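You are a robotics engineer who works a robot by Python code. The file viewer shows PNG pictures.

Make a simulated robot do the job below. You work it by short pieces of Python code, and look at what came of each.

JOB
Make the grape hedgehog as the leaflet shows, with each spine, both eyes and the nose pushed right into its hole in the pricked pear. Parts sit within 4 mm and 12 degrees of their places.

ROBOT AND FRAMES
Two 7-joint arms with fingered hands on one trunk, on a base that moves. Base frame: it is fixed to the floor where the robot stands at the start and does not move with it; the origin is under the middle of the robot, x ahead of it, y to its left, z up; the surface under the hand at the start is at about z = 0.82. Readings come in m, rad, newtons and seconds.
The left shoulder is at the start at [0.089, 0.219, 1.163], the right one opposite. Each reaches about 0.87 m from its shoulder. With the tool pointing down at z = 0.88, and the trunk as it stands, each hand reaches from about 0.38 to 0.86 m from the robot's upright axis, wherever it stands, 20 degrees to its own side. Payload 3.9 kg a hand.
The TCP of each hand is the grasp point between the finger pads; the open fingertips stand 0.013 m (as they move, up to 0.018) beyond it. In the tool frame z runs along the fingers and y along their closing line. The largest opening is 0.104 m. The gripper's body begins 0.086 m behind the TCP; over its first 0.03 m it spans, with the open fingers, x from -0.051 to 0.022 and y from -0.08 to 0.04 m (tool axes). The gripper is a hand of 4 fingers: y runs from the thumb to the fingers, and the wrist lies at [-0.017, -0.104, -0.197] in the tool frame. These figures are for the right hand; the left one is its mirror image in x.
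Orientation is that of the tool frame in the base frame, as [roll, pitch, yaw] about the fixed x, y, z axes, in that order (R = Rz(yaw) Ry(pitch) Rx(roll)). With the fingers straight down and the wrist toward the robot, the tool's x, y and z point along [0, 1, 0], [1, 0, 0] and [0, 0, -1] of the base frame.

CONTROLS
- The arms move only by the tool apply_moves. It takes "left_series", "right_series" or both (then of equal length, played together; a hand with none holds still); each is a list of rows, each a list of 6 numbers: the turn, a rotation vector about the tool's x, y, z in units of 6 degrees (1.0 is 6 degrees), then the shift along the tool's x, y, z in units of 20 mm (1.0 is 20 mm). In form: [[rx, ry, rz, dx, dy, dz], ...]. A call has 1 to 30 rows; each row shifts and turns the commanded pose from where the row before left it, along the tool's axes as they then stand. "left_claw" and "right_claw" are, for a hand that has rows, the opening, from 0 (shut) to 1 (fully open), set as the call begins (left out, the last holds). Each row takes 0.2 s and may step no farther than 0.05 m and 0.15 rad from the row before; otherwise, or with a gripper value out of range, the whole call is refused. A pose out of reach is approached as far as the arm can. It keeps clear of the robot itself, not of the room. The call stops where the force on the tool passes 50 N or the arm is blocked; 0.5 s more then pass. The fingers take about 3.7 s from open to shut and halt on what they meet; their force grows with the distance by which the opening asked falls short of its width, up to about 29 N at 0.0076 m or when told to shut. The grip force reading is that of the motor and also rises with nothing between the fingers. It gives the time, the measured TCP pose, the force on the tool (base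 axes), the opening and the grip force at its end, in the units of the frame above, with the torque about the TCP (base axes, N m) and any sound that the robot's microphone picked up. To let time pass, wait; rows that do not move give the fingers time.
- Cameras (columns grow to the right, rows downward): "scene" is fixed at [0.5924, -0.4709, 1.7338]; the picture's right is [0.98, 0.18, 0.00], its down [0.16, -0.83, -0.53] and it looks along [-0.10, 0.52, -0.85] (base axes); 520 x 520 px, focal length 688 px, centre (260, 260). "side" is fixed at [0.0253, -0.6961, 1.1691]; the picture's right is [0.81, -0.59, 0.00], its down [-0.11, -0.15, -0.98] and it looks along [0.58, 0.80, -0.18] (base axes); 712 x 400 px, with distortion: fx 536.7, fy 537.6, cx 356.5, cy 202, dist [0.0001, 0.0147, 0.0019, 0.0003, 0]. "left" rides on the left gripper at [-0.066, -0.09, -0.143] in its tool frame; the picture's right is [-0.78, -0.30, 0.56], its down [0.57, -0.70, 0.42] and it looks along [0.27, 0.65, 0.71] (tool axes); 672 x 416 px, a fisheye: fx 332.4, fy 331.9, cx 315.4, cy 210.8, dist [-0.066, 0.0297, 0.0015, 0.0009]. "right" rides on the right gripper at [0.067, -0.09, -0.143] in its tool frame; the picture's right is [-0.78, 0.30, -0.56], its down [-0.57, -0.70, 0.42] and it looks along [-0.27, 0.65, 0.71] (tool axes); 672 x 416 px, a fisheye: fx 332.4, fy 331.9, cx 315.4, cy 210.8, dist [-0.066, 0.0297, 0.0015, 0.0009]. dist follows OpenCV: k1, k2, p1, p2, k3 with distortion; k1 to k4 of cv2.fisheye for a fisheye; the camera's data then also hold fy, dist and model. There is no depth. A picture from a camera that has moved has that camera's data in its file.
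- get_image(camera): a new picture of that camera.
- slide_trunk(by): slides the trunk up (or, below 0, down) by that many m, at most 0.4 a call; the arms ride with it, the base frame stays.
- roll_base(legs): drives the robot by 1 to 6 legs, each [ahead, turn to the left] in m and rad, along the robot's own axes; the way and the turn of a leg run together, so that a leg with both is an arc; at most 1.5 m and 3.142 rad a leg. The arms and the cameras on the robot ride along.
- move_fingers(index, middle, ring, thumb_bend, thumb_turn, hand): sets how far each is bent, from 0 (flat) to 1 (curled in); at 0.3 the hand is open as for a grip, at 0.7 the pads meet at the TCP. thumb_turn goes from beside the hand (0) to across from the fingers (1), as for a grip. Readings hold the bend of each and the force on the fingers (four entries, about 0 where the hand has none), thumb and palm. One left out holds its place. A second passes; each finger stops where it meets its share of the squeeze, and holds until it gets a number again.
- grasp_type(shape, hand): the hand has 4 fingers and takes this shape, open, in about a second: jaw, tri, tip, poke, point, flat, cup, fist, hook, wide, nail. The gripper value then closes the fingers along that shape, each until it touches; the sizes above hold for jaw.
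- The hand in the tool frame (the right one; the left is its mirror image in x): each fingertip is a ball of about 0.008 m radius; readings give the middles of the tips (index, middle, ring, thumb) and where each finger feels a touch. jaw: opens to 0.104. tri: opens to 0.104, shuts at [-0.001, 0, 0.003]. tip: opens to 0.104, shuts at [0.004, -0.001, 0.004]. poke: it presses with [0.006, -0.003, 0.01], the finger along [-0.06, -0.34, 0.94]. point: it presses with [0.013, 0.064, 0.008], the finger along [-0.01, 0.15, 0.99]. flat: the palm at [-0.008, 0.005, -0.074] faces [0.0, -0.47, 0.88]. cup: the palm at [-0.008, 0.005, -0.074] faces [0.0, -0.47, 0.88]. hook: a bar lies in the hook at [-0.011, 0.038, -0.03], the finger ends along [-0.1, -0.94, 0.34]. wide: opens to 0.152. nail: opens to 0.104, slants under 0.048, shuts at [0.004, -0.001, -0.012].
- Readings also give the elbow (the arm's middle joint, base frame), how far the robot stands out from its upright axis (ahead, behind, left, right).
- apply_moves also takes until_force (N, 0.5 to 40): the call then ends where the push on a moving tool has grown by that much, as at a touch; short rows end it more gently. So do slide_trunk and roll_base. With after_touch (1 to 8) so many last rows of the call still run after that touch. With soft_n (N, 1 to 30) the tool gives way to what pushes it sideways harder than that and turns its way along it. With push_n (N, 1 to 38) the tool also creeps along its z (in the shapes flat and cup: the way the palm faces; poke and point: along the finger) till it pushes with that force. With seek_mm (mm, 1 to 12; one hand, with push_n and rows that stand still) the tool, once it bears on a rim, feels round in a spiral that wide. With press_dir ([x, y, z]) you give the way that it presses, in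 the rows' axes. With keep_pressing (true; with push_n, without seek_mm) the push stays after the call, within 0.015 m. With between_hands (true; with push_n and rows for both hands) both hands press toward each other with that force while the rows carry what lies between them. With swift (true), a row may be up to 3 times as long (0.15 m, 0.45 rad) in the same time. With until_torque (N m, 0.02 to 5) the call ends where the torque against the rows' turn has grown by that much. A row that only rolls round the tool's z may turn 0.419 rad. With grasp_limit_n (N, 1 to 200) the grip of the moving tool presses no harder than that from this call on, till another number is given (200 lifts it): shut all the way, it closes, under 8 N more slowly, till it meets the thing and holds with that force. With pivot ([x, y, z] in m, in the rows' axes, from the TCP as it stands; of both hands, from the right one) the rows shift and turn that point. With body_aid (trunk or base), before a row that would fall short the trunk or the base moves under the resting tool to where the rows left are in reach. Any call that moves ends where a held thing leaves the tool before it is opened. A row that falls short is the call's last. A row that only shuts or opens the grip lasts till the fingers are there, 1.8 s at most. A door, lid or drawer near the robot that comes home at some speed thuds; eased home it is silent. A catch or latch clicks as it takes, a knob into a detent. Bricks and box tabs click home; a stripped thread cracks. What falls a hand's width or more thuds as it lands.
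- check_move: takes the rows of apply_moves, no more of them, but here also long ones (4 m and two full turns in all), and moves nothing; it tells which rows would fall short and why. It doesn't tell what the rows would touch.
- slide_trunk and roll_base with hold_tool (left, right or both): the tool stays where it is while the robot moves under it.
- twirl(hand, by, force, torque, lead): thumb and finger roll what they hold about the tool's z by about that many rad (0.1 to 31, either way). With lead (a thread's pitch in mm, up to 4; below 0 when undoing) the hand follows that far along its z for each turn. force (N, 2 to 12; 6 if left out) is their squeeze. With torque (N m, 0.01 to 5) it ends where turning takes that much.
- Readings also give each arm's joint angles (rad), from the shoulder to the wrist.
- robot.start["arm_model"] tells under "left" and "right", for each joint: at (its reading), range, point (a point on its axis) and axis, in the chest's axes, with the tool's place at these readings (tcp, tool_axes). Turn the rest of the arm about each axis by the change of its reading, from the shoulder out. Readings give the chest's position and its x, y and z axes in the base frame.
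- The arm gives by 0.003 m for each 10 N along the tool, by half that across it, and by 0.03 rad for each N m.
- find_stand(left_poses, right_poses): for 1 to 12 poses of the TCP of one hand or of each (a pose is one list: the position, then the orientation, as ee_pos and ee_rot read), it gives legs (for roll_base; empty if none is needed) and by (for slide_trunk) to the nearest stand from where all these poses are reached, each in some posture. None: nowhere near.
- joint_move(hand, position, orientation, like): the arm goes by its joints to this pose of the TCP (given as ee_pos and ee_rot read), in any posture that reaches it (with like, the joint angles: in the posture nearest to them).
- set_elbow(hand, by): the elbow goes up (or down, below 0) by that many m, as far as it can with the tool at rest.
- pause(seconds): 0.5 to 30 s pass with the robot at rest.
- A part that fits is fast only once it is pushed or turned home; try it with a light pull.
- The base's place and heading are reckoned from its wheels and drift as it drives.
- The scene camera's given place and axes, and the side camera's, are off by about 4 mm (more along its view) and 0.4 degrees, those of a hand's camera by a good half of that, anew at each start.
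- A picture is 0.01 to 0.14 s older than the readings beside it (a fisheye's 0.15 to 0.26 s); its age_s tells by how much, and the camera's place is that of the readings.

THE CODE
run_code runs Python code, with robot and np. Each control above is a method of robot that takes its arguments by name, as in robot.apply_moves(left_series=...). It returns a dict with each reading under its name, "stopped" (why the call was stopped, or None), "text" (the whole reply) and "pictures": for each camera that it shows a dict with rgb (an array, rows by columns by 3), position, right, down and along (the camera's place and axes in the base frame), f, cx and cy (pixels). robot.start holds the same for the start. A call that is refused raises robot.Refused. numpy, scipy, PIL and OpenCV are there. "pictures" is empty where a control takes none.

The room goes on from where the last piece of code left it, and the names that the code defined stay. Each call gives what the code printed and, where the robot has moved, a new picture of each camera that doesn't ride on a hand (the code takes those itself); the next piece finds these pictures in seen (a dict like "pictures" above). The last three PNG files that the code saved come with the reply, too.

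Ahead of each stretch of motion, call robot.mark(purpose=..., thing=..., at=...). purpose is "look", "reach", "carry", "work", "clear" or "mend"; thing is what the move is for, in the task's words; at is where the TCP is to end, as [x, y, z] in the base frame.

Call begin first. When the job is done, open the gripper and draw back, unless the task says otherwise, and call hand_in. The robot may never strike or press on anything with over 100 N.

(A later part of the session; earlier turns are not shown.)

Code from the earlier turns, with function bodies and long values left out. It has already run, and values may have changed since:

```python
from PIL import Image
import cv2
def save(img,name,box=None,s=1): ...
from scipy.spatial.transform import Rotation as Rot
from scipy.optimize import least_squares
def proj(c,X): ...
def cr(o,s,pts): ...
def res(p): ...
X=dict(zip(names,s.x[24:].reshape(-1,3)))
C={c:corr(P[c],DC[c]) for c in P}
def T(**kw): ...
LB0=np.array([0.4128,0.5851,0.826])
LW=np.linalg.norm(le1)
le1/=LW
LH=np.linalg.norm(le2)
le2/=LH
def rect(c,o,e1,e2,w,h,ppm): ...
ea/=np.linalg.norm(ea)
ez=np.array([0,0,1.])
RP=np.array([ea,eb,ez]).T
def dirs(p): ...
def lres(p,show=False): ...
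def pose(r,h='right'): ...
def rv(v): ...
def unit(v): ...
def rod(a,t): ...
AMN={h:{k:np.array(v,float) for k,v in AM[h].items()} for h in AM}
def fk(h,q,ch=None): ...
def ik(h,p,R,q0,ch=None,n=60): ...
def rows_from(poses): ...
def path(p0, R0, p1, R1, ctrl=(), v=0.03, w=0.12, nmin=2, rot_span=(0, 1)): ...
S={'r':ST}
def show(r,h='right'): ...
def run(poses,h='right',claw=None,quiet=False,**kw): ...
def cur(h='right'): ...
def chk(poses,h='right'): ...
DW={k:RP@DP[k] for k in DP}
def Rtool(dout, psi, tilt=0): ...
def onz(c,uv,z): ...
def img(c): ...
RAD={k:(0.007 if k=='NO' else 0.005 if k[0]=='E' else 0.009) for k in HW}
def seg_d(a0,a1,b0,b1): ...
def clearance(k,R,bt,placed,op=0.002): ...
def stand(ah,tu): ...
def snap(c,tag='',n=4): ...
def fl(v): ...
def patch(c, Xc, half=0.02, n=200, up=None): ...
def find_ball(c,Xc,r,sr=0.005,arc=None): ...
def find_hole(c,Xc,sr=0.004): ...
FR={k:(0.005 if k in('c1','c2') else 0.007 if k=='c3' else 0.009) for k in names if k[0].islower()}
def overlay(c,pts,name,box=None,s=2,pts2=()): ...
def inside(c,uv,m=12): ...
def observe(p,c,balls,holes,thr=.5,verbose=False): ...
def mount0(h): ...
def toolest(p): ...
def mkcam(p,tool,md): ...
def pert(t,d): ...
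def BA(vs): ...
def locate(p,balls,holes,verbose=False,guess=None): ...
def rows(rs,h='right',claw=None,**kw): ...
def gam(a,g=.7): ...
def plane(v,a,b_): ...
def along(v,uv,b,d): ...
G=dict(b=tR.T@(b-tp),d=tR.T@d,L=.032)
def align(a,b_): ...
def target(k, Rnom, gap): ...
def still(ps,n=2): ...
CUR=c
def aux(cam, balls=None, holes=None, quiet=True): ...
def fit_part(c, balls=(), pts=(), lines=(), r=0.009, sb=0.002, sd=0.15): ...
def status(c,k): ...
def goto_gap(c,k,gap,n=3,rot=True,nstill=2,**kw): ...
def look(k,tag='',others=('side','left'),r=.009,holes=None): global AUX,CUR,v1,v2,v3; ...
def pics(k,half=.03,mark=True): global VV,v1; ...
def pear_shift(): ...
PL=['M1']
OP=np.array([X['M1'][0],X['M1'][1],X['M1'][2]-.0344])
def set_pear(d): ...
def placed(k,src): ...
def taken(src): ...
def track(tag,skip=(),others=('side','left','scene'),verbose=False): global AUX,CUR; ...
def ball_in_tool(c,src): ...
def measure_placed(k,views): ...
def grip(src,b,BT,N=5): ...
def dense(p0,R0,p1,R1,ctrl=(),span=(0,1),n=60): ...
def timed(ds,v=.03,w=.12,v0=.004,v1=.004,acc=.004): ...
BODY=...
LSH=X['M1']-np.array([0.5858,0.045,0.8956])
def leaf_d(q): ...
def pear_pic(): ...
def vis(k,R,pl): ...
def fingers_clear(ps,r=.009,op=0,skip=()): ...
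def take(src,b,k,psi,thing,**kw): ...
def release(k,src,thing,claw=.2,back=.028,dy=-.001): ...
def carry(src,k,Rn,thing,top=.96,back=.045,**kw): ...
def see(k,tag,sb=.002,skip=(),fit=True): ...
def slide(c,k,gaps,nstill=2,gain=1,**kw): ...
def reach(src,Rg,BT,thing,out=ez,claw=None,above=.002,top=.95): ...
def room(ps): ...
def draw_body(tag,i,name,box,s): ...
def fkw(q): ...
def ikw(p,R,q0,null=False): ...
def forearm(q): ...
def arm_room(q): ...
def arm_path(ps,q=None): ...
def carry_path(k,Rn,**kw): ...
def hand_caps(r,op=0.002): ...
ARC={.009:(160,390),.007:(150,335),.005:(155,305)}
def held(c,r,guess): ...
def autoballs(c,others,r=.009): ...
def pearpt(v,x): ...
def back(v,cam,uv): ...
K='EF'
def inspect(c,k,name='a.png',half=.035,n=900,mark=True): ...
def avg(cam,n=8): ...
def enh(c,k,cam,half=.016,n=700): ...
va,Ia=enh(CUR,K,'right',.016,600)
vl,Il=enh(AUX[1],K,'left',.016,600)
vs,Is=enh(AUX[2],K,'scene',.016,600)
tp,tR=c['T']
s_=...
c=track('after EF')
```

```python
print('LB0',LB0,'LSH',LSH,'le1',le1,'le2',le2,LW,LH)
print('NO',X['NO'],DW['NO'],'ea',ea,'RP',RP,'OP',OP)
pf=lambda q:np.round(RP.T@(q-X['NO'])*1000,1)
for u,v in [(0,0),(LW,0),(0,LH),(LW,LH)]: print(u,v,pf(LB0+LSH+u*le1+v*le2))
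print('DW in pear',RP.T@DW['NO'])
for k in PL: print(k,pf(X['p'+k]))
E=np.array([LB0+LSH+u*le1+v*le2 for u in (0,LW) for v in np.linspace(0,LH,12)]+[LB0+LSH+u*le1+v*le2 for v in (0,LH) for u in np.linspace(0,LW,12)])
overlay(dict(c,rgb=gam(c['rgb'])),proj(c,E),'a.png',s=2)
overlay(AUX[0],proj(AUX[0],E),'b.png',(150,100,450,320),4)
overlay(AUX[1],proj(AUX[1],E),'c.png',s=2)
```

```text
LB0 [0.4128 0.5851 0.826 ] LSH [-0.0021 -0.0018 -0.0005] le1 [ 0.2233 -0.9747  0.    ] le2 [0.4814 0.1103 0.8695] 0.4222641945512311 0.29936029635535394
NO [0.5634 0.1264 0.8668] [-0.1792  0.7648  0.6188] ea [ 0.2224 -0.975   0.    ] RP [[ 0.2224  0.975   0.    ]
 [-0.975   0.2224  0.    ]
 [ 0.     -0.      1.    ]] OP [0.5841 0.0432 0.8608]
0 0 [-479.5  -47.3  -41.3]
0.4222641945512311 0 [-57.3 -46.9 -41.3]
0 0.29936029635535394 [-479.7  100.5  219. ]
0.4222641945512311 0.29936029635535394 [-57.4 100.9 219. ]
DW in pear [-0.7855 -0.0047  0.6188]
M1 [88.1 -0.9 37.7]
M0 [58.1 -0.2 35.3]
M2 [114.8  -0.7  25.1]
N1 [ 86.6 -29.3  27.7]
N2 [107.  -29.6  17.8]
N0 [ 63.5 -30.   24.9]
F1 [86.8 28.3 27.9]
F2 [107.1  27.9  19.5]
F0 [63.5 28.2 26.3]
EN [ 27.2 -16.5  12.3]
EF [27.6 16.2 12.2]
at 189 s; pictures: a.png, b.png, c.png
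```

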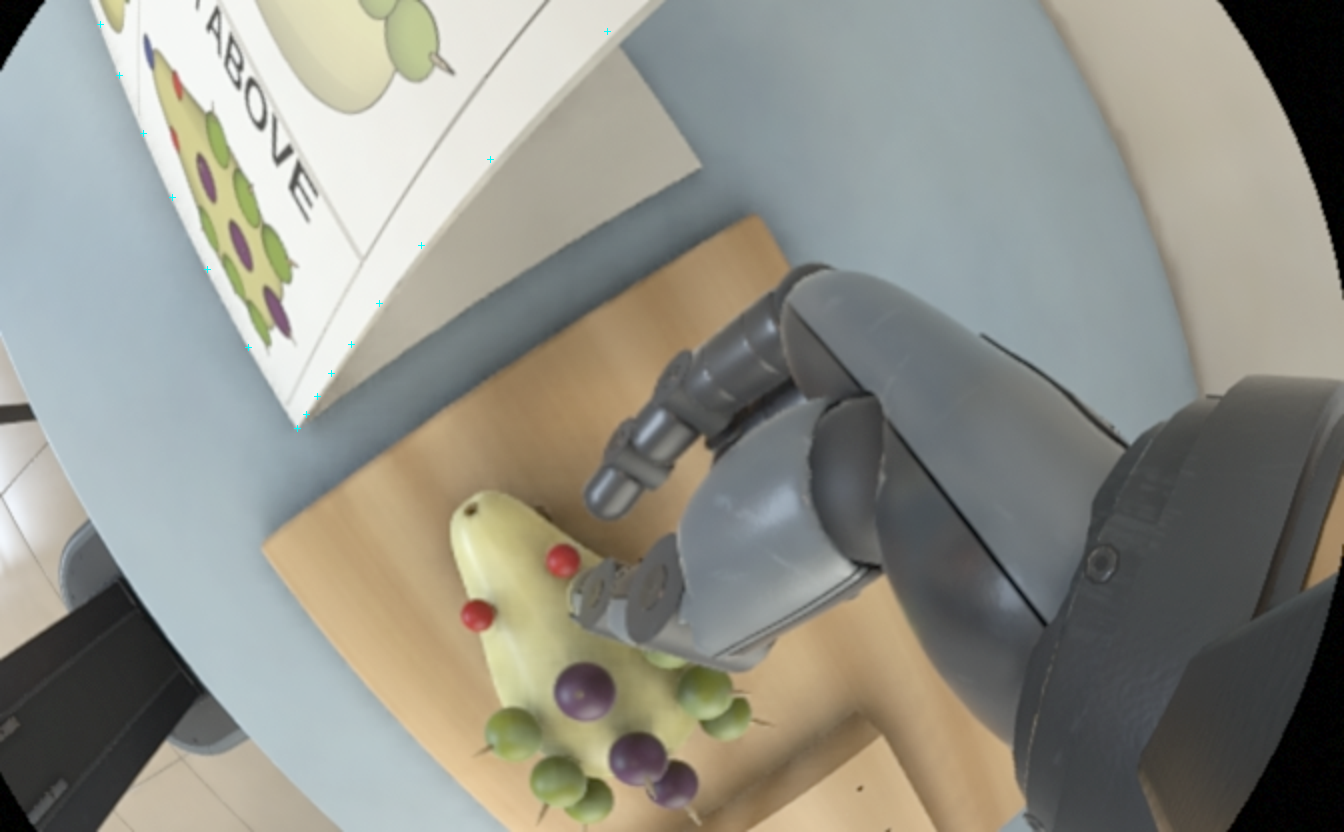

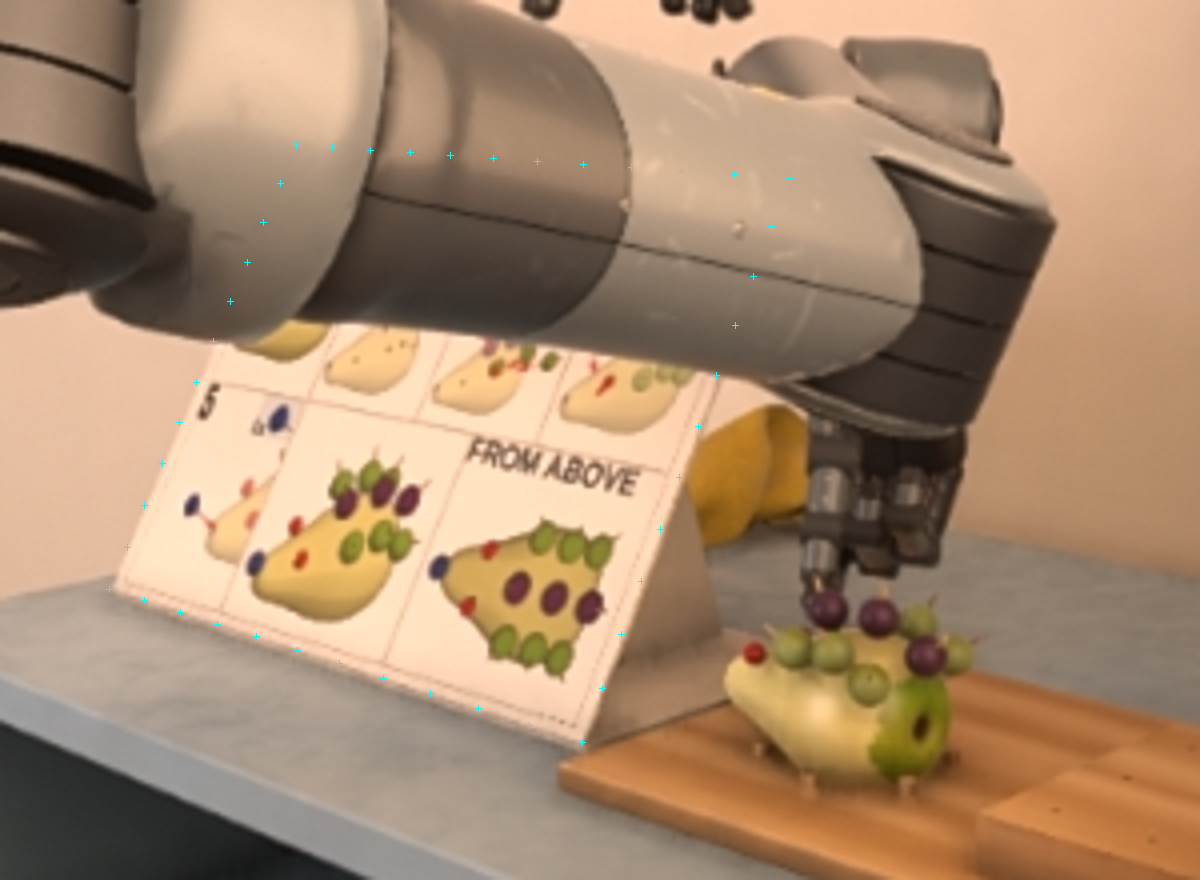

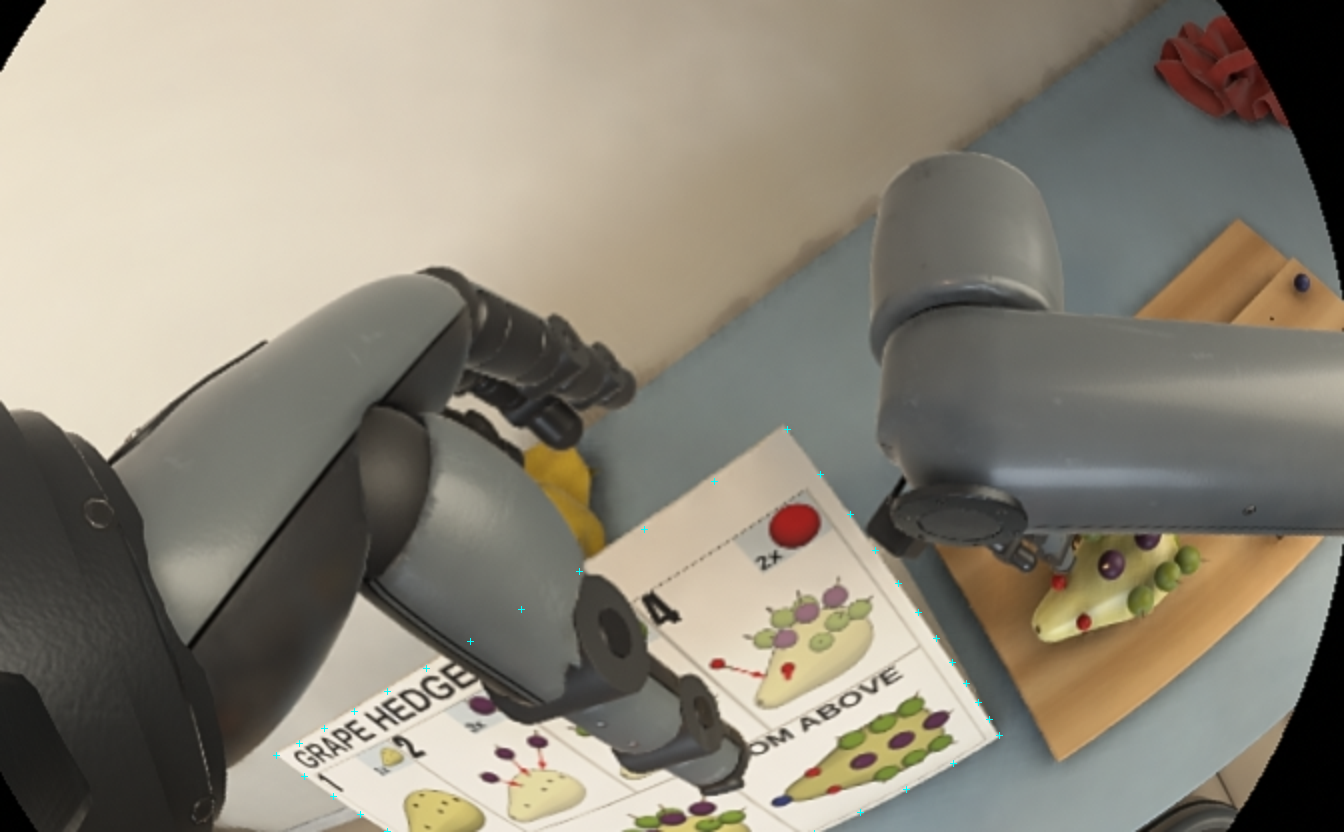

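```python
tp,tR=c['T']
def drawhand(v,tp,tR,r=.005,op=.004,body=True):
    I=np.ascontiguousarray(gam(v['rgb'],.6)).copy()
    def circ(q,rr,col):
        uv=proj(v,q)[0];e=unit(np.cross(q-v['position'],ez));rp=np.linalg.norm(proj(v,q+e*rr)[0]-uv);cv2.circle(I,tuple(int(x) for x in uv),int(rp),col,1)
    for a,b_,rr in hand_caps(r,op):
        circ(tp+tR@a,rr,(0,255,255));circ(tp+tR@b_,rr,(0,255,255))
    if body:
        for q,rr in BODY: circ(tp+tR@np.array(q),rr,(255,0,255))
    return I
import cv2
ims=[patch(v,tp+tR@np.array([-.01,0,-.04]),.08,800) for v in (AUX[0],AUX[2])]
Image.fromarray(np.vstack([np.hstack([drawhand(v,tp,tR) for v in ims]),np.hstack([gam(v['rgb'],.6) for v in ims])])).save('a.png')
for v in ims: print(tR.T@unit(tp-v['position']))
print(AMN['right']['range'],S['r']['right_joint angles'])
```

```text
[ 0.3256  0.8718 -0.3659]
[0.4276 0.7901 0.4392]
[[-1.1519  2.9671]
 [-0.4014  2.5656]
 [-2.5656  2.5656]
 [ 0.0349  2.5133]
 [-2.8623  2.8623]
 [-2.0071  2.0071]
 [-3.002   3.002 ]] [1.246, 0.403, -0.962, 1.171, 1.279, -1.714, 0.555]
at 189 s; pictures: a.png
```

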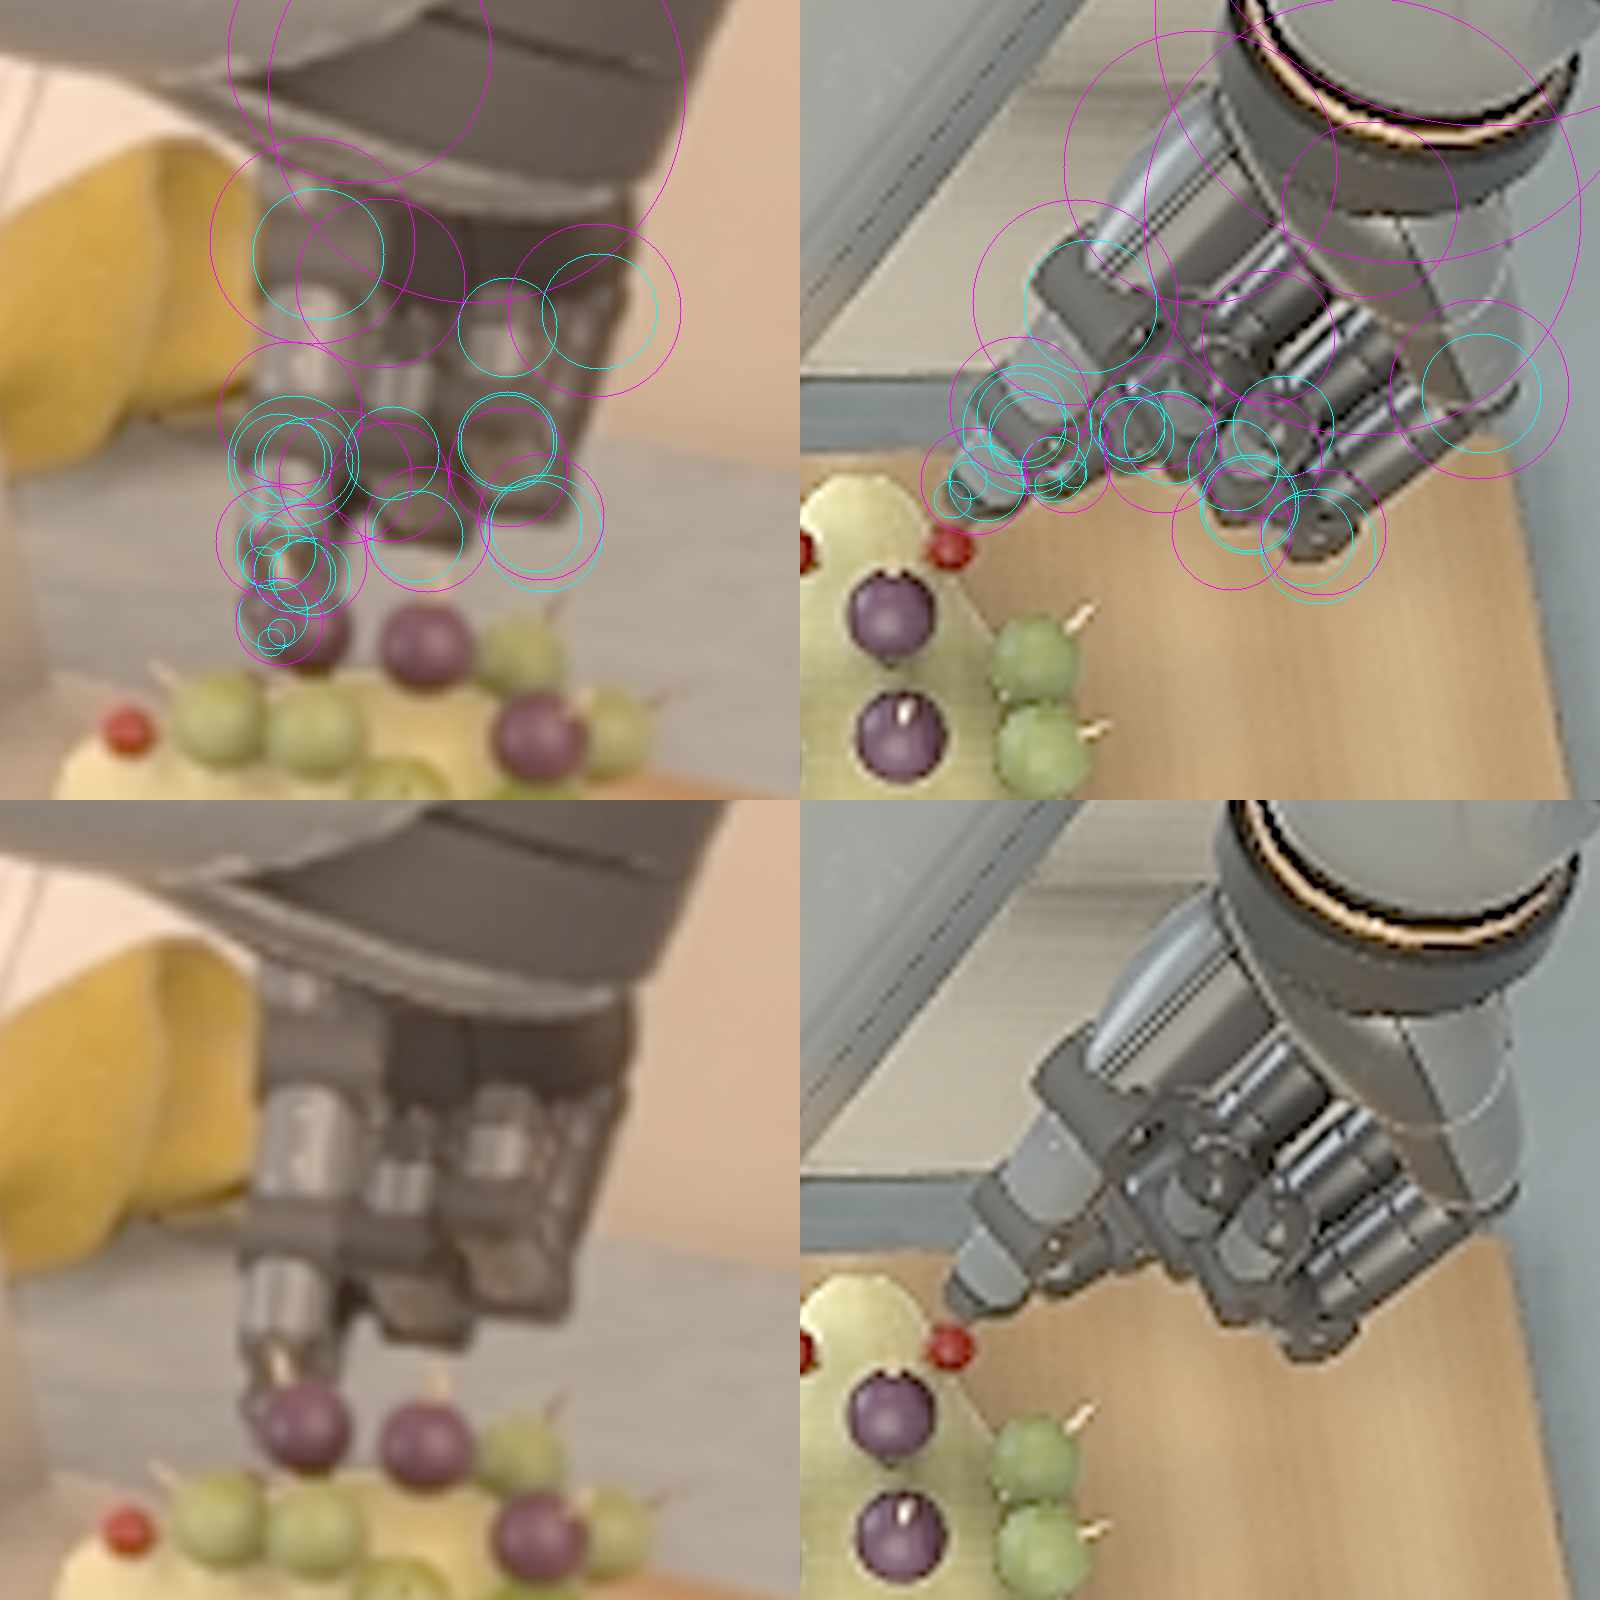

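```python
MID=np.array([.0037,-.0003,.0033]);UP=unit(np.array([.009,.0245,.001]))
def dtool(tilt,lean): return unit(rv([0,-np.radians(tilt),0])@ez*np.cos(np.radians(lean))+np.array([0,np.sin(np.radians(lean)),0]))
def Rpart(dout,psi,tilt,lean):
    R=Rtool(dout,psi,tilt);return align(R@dtool(tilt,lean),-dout)@R
def leafmin(p,R):
    v=[leaf_d(p+R@np.array(q))-r for q,r in BODY];return min(v),int(np.argmin(v))
print('tilt lean psi | leaf(pre) idx | spines | arm leaf, left | q6 | axis slope')
for tilt in (25,30,35,40):
  for lean in (0,6,12):
    for psi in (-25,-35,-45,-55):
        d=dtool(tilt,lean);b=MID+unit(d-UP*(d@UP))*.0035;R=Rpart(DW['NO'],psi,tilt,lean)
        P=lambda h:X['NO']+DW['NO']*h-R@b
        lm,li=leafmin(P(.026),R);sp=fingers_clear([(P(.007),R)],.007,.003)
        q,e=ikw(P(.026),R,S['r']['right_joint angles']);x,y=arm_room(q)
        if lm>.002: print(tilt,lean,psi,'|',round(lm*1000),li,'|',round(sp*1000,1),'|',round(x*1000),round(y*1000),'|',q[5].round(2),round(e*1000,1),'|',np.degrees(np.arcsin(d@UP)).round(0),'z',np.round(RP.T@R[:,2],2))
```

```text
tilt lean psi | leaf(pre) idx | spines | arm leaf, left | q6 | axis slope
25 0 -35 | 3 4 | 20.4 | 147 154 | -1.99 11.0 | -6.0 z [ 0.5   0.25 -0.83]
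25 0 -45 | 6 5 | 20.0 | 139 157 | -1.99 46.4 | -6.0 z [ 0.53  0.3  -0.79]
25 6 -45 | 6 5 | 18.6 | 142 133 | -1.99 19.6 | -1.0 z [ 0.48  0.24 -0.84]
25 12 -45 | 5 4 | 15.3 | 141 126 | -1.99 6.8 | 5.0 z [ 0.43  0.17 -0.89]
30 0 -35 | 8 4 | 16.0 | 151 180 | -1.99 15.4 | -8.0 z [ 0.43  0.29 -0.86]
30 0 -45 | 8 5 | 19.2 | 143 186 | -1.99 47.9 | -8.0 z [ 0.46  0.36 -0.81]
30 0 -55 | 3 5 | 18.9 | 129 202 | -1.99 76.7 | -8.0 z [ 0.5   0.42 -0.76]
30 6 -35 | 5 4 | 12.5 | 151 164 | -1.99 8.1 | -2.0 z [ 0.39  0.22 -0.89]
30 6 -45 | 7 5 | 15.7 | 148 159 | -1.99 29.5 | -2.0 z [ 0.42  0.3  -0.86]
30 6 -55 | 3 5 | 17.3 | 138 178 | -1.99 72.3 | -2.0 z [ 0.45  0.36 -0.81]
30 12 -35 | 3 4 | 9.1 | 149 152 | -1.99 4.0 | 3.0 z [ 0.35  0.15 -0.93]
30 12 -45 | 7 5 | 12.4 | 149 144 | -1.99 11.2 | 3.0 z [ 0.37  0.23 -0.9 ]
30 12 -55 | 2 5 | 15.5 | 143 156 | -1.99 54.9 | 3.0 z [ 0.4   0.31 -0.86]
35 0 -25 | 6 4 | 13.0 | 157 190 | -1.94 0.0 | -10.0 z [ 0.32  0.25 -0.91]
35 0 -35 | 13 3 | 11.8 | 153 206 | -1.99 10.6 | -10.0 z [ 0.35  0.34 -0.87]
35 0 -45 | 10 5 | 15.6 | 144 216 | -1.99 38.8 | -10.0 z [ 0.39  0.41 -0.82]
35 0 -55 | 5 5 | 19.4 | 128 233 | -1.99 58.7 | -10.0 z [ 0.44  0.48 -0.76]
35 6 -25 | 3 4 | 10.2 | 154 171 | -1.96 0.0 | -4.0 z [ 0.3   0.17 -0.94]
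35 6 -35 | 11 4 | 8.5 | 154 187 | -1.99 9.9 | -4.0 z [ 0.32  0.27 -0.91]
35 6 -45 | 9 5 | 12.5 | 151 188 | -1.99 34.3 | -4.0 z [ 0.35  0.35 -0.87]
35 6 -55 | 4 5 | 17.8 | 139 209 | -1.99 65.7 | -4.0 z [ 0.39  0.43 -0.81]
35 12 -25 | 3 4 | 7.5 | 151 152 | -1.98 0.0 | 2.0 z [ 0.26  0.1  -0.96]
35 12 -35 | 11 4 | 5.4 | 154 169 | -1.99 6.5 | 2.0 z [ 0.28  0.2  -0.94]
35 12 -45 | 8 5 | 9.9 | 154 166 | -1.99 17.9 | 2.0 z [ 0.3   0.29 -0.91]
35 12 -55 | 4 5 | 15.8 | 146 186 | -1.99 60.8 | 2.0 z [ 0.34  0.38 -0.86]
40 0 -25 | 12 4 | 9.1 | 161 193 | -1.88 0.0 | -11.0 z [ 0.24  0.28 -0.93]
40 0 -35 | 16 3 | 7.7 | 156 216 | -1.97 0.0 | -11.0 z [ 0.28  0.38 -0.88]
40 0 -45 | 12 5 | 12.3 | 145 236 | -1.99 20.6 | -11.0 z [ 0.32  0.46 -0.83]
40 0 -55 | 6 5 | 20.0 | 126 259 | -1.99 28.3 | -11.0 z [ 0.37  0.53 -0.76]
40 6 -25 | 10 4 | 6.5 | 159 175 | -1.91 0.0 | -5.0 z [ 0.22  0.21 -0.95]
40 6 -35 | 15 5 | 4.8 | 157 199 | -1.99 1.2 | -5.0 z [ 0.24  0.31 -0.92]
40 6 -45 | 11 5 | 9.8 | 151 216 | -1.99 27.1 | -5.0 z [ 0.28  0.4  -0.87]
40 6 -55 | 6 5 | 18.2 | 136 238 | -1.99 45.5 | -5.0 z [ 0.33  0.49 -0.81]
40 12 -25 | 10 4 | 4.1 | 156 157 | -1.93 0.0 | 0.0 z [ 0.19  0.13 -0.97]
40 12 -35 | 14 5 | 2.3 | 157 180 | -1.99 3.8 | 0.0 z [ 0.21  0.25 -0.95]
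40 12 -45 | 10 5 | 8.0 | 156 194 | -1.99 22.7 | 0.0 z [ 0.24  0.35 -0.91]
40 12 -55 | 6 5 | 16.0 | 146 217 | -1.99 53.0 | 0.0 z [ 0.28  0.44 -0.85]
at 189 s; pictures: none, as the robot has not moved
```

```python
def block_d(q):
    e=RP.T@(q-X['c3']);return np.linalg.norm(e-np.clip(e,[-.16,-.125,-1],[.023,.023,.8588-X['c3'][2]]))
def block_clear(p,R,op):
    o=[]
    for a,b_,rr in hand_caps(.007,op):
        o.append(min(min(block_d(p+R@(a+(b_-a)*t)),(p+R@(a+(b_-a)*t))[2]-.831) for t in np.linspace(0,1,6))-rr)
    return np.round(np.array(o)*1000,1)
tp,tR=CUR['T']
for tilt,lean,psi in [(35,3,-32),(37,3,-30),(38,4,-29),(40,4,-27)]:
    d=dtool(tilt,lean);b=MID+unit(d-UP*(d@UP))*.0035;R=Rpart(DW['NO'],psi,tilt,lean)
    P=lambda h:X['NO']+DW['NO']*h-R@b
    print(tilt,lean,psi,'b',b*1000,'d',d,'leaf',leafmin(P(.026),R),'sp',fingers_clear([(P(.007),R)],.007,.003))
    ps=timed(dense(tp,tR,P(.026),R,[tp+ez*.03]))+[(P(.016),R),(P(.007),R)]
    print(arm_path(ps)[0]);print(chk(ps).split('\nright fingertips')[0])
    for pg in (0,-15,-30):
        Rg=Rpart(ez,pg,tilt,lean);p=X['c3']-Rg@b;q,e=ikw(p,Rg,S['r']['right_joint angles'])
        print('   grasp',pg,block_clear(p,Rg,0),'turn',np.degrees(Rot.from_matrix(Rg.T@R).magnitude()).round(0),np.degrees(Rot.from_matrix(Rg.T@tR).magnitude()).round(0),q.round(2),round(e*1000,1),room([(p,Rg)])[0])
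    for v in AUX: print('   view',v['cam'],R.T@unit(X['NO']-v['position']))
```

```text
35 3 -32 b [1.8234 0.2711 6.1987] d [-0.5728  0.0523  0.818 ] leaf (np.float64(0.009817658880044263), 4) sp 0.009970125499624467
arm: leaflet 44 left 47 err 3.2 elbow z 1.06 q6 -1.98
every row is in reach
   grasp 0 [ 1.8 13.1  1.   4.8 14.4  4.8 15.3 22.7 21.4 26.8 10.9] turn 60.0 58.0 [ 0.34  1.1  -0.26  1.57  1.56 -0.94  0.31] 0.0 leaflet 403 left hand 463 board 27 block 13
   grasp -15 [ 1.8 13.1  1.   4.8 14.3  4.8 16.5 26.7 26.  26.3 10.9] turn 54.0 67.0 [ 0.21  1.16 -0.28  1.76  1.25 -0.78  0.79] 0.0 leaflet 397 left hand 442 board 27 block 13
   grasp -30 [ 1.8 13.1  1.   4.8 14.3  4.8 18.5 23.5 28.7 23.  10.9] turn 52.0 79.0 [ 0.13  1.16 -0.31  1.88  0.83 -0.77  1.32] 0.0 leaflet 384 left hand 422 board 27 block 13
   view side [0.9448 0.2246 0.2384]
   view left [ 0.1622 -0.2585  0.9523]
   view scene [ 0.6769 -0.4415  0.5889]
37 3 -30 b [1.7342 0.3066 6.1316] d [-0.601   0.0523  0.7975] leaf (np.float64(0.01067620519423822), 4) sp 0.008511454176660774
arm: leaflet 44 left 48 err 0.1 elbow z 1.04 q6 -1.95
every row is in reach
   grasp 0 [ 1.7 12.5  1.   4.9 14.2  5.  14.5 22.  20.7 26.1 10.5] turn 59.0 59.0 [ 0.33  1.09 -0.24  1.55  1.59 -0.95  0.29] 0.0 leaflet 402 left hand 468 board 27 block 12
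   grasp -15 [ 1.7 12.5  1.   4.9 14.1  5.  15.8 26.  25.5 25.5 10.5] turn 54.0 69.0 [ 0.2   1.15 -0.26  1.75  1.28 -0.76  0.77] 0.0 leaflet 397 left hand 447 board 27 block 12
   grasp -30 [ 1.7 12.5  1.   4.9 14.1  5.  17.7 22.6 27.6 22.1 10.5] turn 52.0 80.0 [ 0.11  1.14 -0.29  1.87  0.85 -0.74  1.31] 0.0 leaflet 389 left hand 427 board 27 block 12
   view side [0.9298 0.2562 0.2645]
   view left [ 0.1375 -0.2346  0.9623]
   view scene [ 0.6689 -0.4101  0.6199]
38 4 -29 b [1.6768 0.3295 6.0857] d [-0.6142  0.0698  0.7861] leaf (np.float64(0.01075949722133538), 4) sp 0.007405591371622657
arm: leaflet 44 left 49 err 0.0 elbow z 1.04 q6 -1.93
every row is in reach
   grasp 0 [ 1.9 12.6  1.4  4.8 13.7  4.9 13.7 21.5 20.3 25.6 10.6] turn 59.0 59.0 [ 0.34  1.08 -0.24  1.53  1.61 -0.97  0.29] 0.0 leaflet 402 left hand 470 board 27 block 11
   grasp -15 [ 1.9 12.6  1.4  4.8 13.6  4.9 15.  25.6 25.1 25.1 10.6] turn 54.0 69.0 [ 0.2   1.14 -0.25  1.74  1.31 -0.78  0.76] 0.0 leaflet 397 left hand 450 board 27 block 11
   grasp -30 [ 1.9 12.6  1.4  4.8 13.6  4.9 17.1 22.1 26.1 21.6 10.6] turn 52.0 80.0 [ 0.11  1.14 -0.28  1.87  0.88 -0.74  1.29] 0.1 leaflet 392 left hand 429 board 27 block 11
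   view side [0.9245 0.2657 0.2733]
   view left [ 0.1224 -0.2106  0.9699]
   view scene [ 0.6599 -0.3926  0.6406]
40 4 -27 b [1.5911 0.3639 6.0133] d [-0.6412  0.0698  0.7642] leaf (np.float64(0.011733411827254594), 4) sp 0.006473655680739898
arm: leaflet 44 left 50 err 0.0 elbow z 1.04 q6 -1.89
every row is in reach
   grasp 0 [ 1.8 12.   1.4  4.9 13.5  5.1 12.8 21.  19.7 24.9 10.1] turn 58.0 61.0 [ 0.34  1.07 -0.22  1.51  1.64 -0.98  0.27] 0.0 leaflet 402 left hand 476 board 26 block 10
   grasp -15 [ 1.8 12.   1.4  4.9 13.4  5.1 14.4 24.8 24.3 24.3 10.1] turn 53.0 70.0 [ 0.19  1.12 -0.23  1.72  1.35 -0.77  0.73] 0.0 leaflet 397 left hand 455 board 26 block 11
   grasp -30 [ 1.8 12.   1.4  4.9 13.4  5.1 16.4 21.1 24.3 20.6 10.1] turn 52.0 82.0 [ 0.09  1.12 -0.26  1.86  0.89 -0.72  1.28] 0.0 leaflet 392 left hand 434 board 26 block 10
   view side [0.9076 0.2968 0.2969]
   view left [ 0.0961 -0.1863  0.9778]
   view scene [ 0.6488 -0.3605  0.6701]
at 189 s; pictures: scene, side
```

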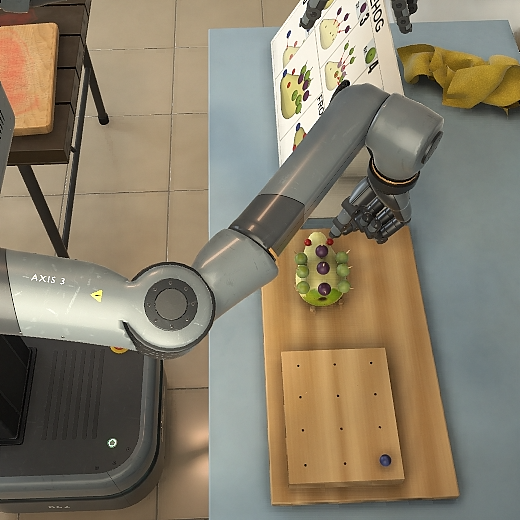

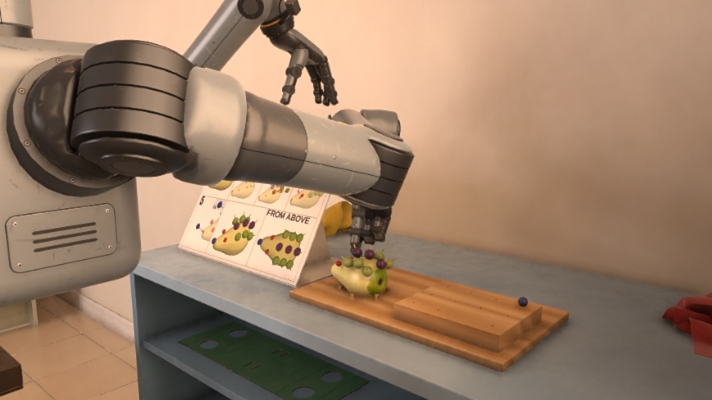

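```python
TI,LE=37,4
DN=dtool(TI,LE);BTN=MID+unit(DN-UP*(DN@UP))*.0035+np.array([0,-.0005,0])
Rg=Rpart(ez,-5,TI,LE);RN=Rpart(DW['NO'],-30,TI,LE)
print(FR['c3'],RAD['NO'],ARC)
b=reach('c3',Rg,BTN,'blue nose',out=unit(DW['EF']+ez),claw=.24,above=.003)
print(BTN*1000,'height above',(b-BTN)@DN*1000)
Image.fromarray(np.hstack([gam(patch(v,X['c3'],.035,600)['rgb'],.7) for v in (AUX[0],AUX[2],CUR)])).save('b.png')
```

```text
0.007 0.007 {0.009: (160, 390), 0.007: (150, 335), 0.005: (155, 305)}
20 leaflet 41 left hand 68 board 30 block 15 fingers 10 every row is in reach
t 193.0 stop None pos [0.6985, -0.2054, 0.8763] rot [-3.054, -0.648, 1.657] F [0.6, -0.1, -0.1] w 0.0226 gf 0.1 ff [0.1, 0.0, 0.0, 0.1, 0.0, 0.0]
  | left_mean force: [0.29, -0.25, 0.06]
  | right_mean force: [0.12, -0.13, -0.36]
  | right joints allow a turn about the tool's z of: [2.269, -1.222]
elbow [0.2811, -0.4226, 1.0299] [0.298, 1.093, -0.223, 1.616, 1.499, -0.923, 0.447]
track at c3 tool [-2.6 -1.6 -0.4 -0.1 -0.4 -1.8] pear deg [ 1.2  0.  -0.4] mm [ 0.7 -2.1 -0.2]
    right: hc1,ha1,hb2,hb1,hc2,hb0,hb3,hc0,ha0 (0.12) | side:  (0.00) | left: pEN,pF1,pM0,pN1,pM2,pM1,hc1,hb1,hc2,hb0,hc0,ha0 (0.56) | scene: pEN,pN2,pEF,pM0,pM2,pM1,hc1,ha1,hb2,hb1,hc2,hb0,ha2,hb3,hc0,ha0 (0.16)
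ball in tool [-2.15 -1.02  8.61] map [-1.93 -1.09  8.74] 0.9
[ 1.7203 -0.1879  6.1207] height above 4.244577840635164
at 193 s; pictures: scene, side, a.png, pear.png, b.png
```

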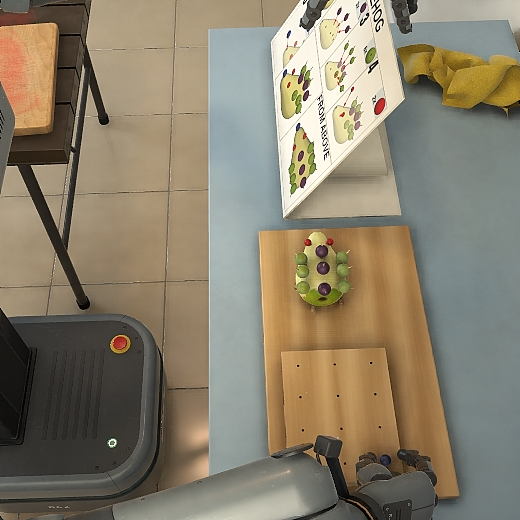

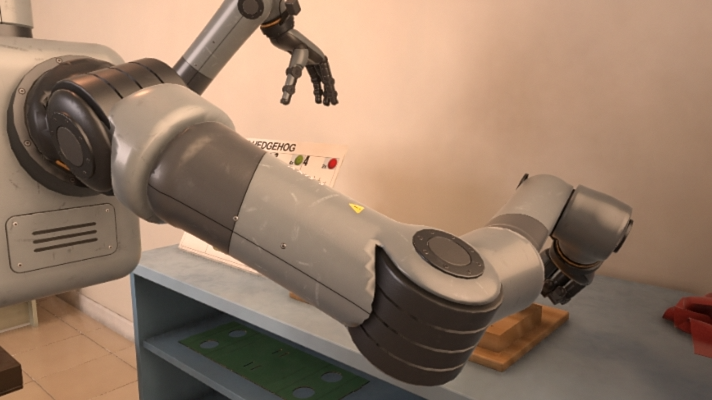

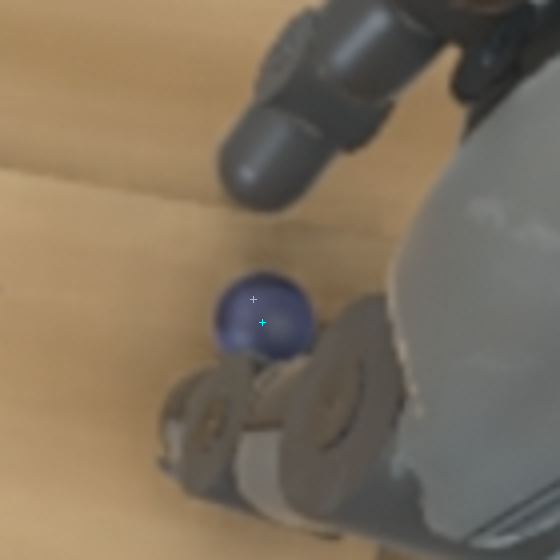

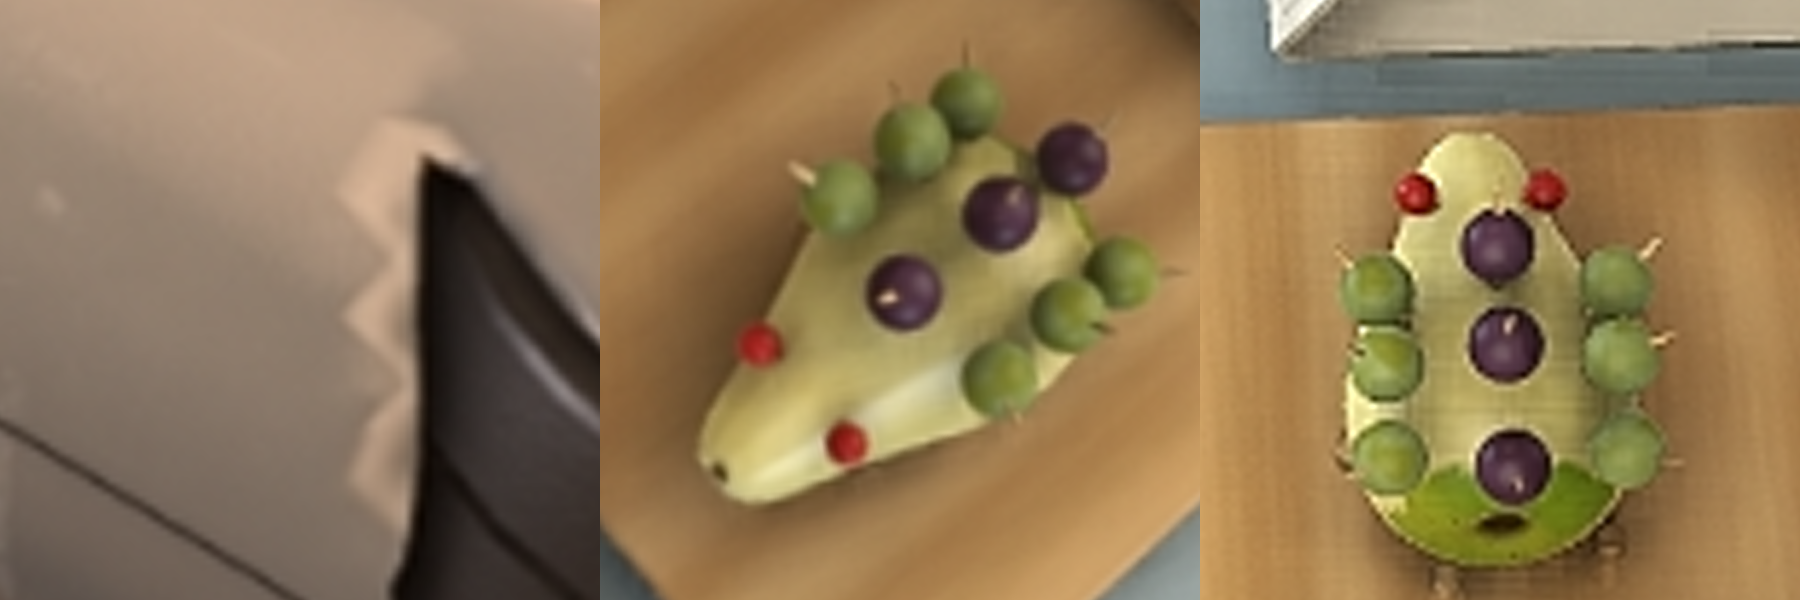

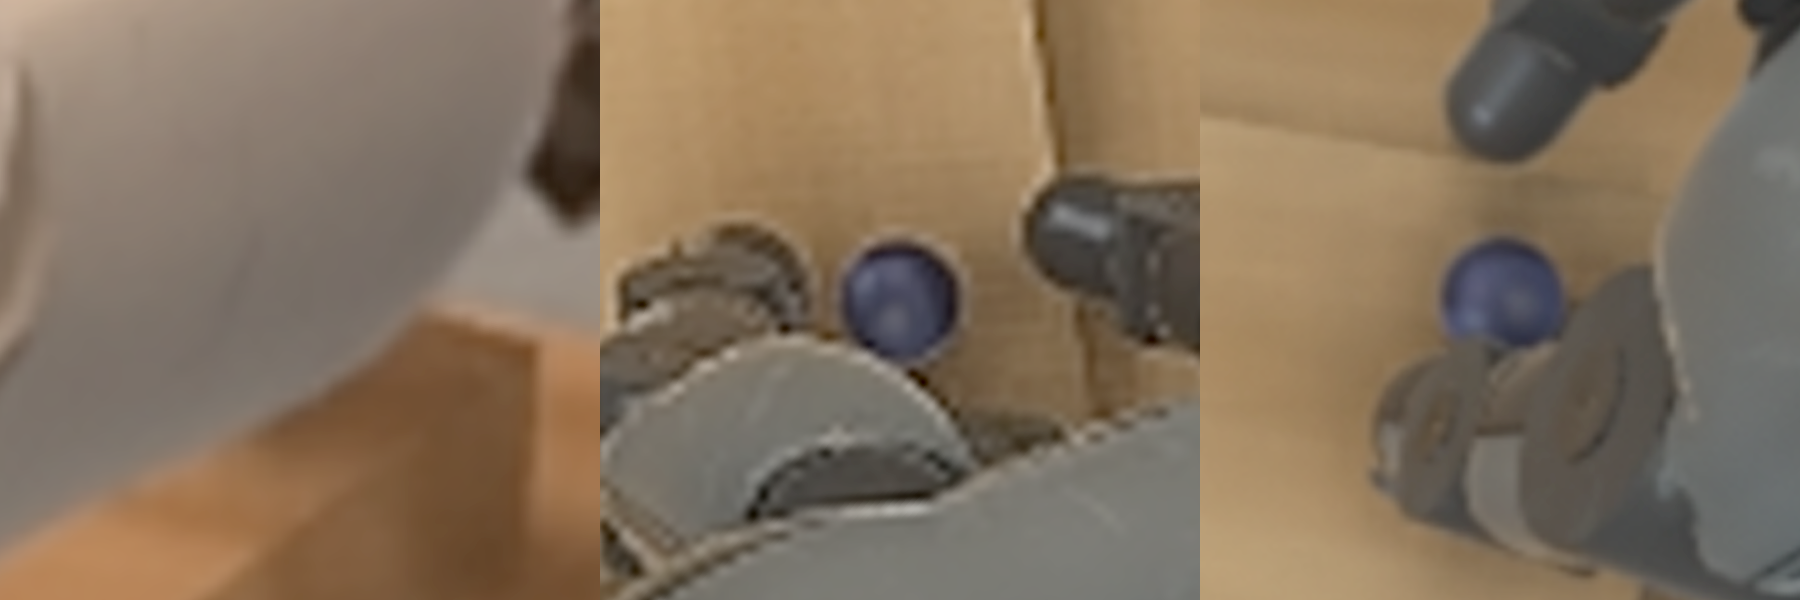

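```python
for k in ('F0','F1','F2','EF'): measure_placed(k,AUX[1:]+[CUR])
bh=grip('c3',b,BTN);c=CUR;tp,tR=c['T']
print('map ball',tR.T@(X['c3']-tp)*1000,'down in tool',tR.T@-ez)
sc=dict(C['scene'],rgb=robot.get_image(camera='scene')['pictures']['scene']['rgb'])
Image.fromarray(np.hstack([gam(patch(v,X['c3'],.03,700)['rgb'],.7) for v in (sc,CUR)])).save('b.png')
```

```text
F0 not enough views
F1 not enough views
F2 not enough views
EF ['left', 'scene'] height 4.1 lateral [-0.9  0.9 -0.9] res [-0.2 -0.3 -0.4  0.1]
t 194.5 stop None pos [0.6987, -0.2069, 0.8737] rot [-3.054, -0.648, 1.657] F [0.1, -0.4, 3.5] w 0.0039 gf 5.5 ff [4.9, 0.0, 0.0, 0.0, 7.5, 0.0]
  | left_mean force: [0.09, -0.04, 0.07]
  | right_mean force: [-1.02, 0.07, 3.07]
  | right_touch: [[0.0055, 0.0063, 0.0061], -, -, [-0.002, -0.0098, 0.0083]]
  | right joints allow a turn about the tool's z of: [2.269, -1.222]
track grip c3 tool [-3.  -1.5 -0.  -0.7 -0.3 -1.7] pear deg [ 1.2  0.  -0.4] mm [ 0.7 -2.1 -0.2]
    right: hc1,ha1,hb2,hb1,hc2,hb0,hb3,hc0,ha0 (0.12)
held px [303.363 275.14 ] b [ 1.31 -0.49  6.13] 7.03 0.8 tips [[0.0083, 0.0115, 0.0055], [0.0, -0.0137, 0.0038]]
map ball [1.0967 0.3801 7.2328] down in tool [-0.6011  0.0685  0.7962]
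at 194 s; pictures: scene, side, b.png
```

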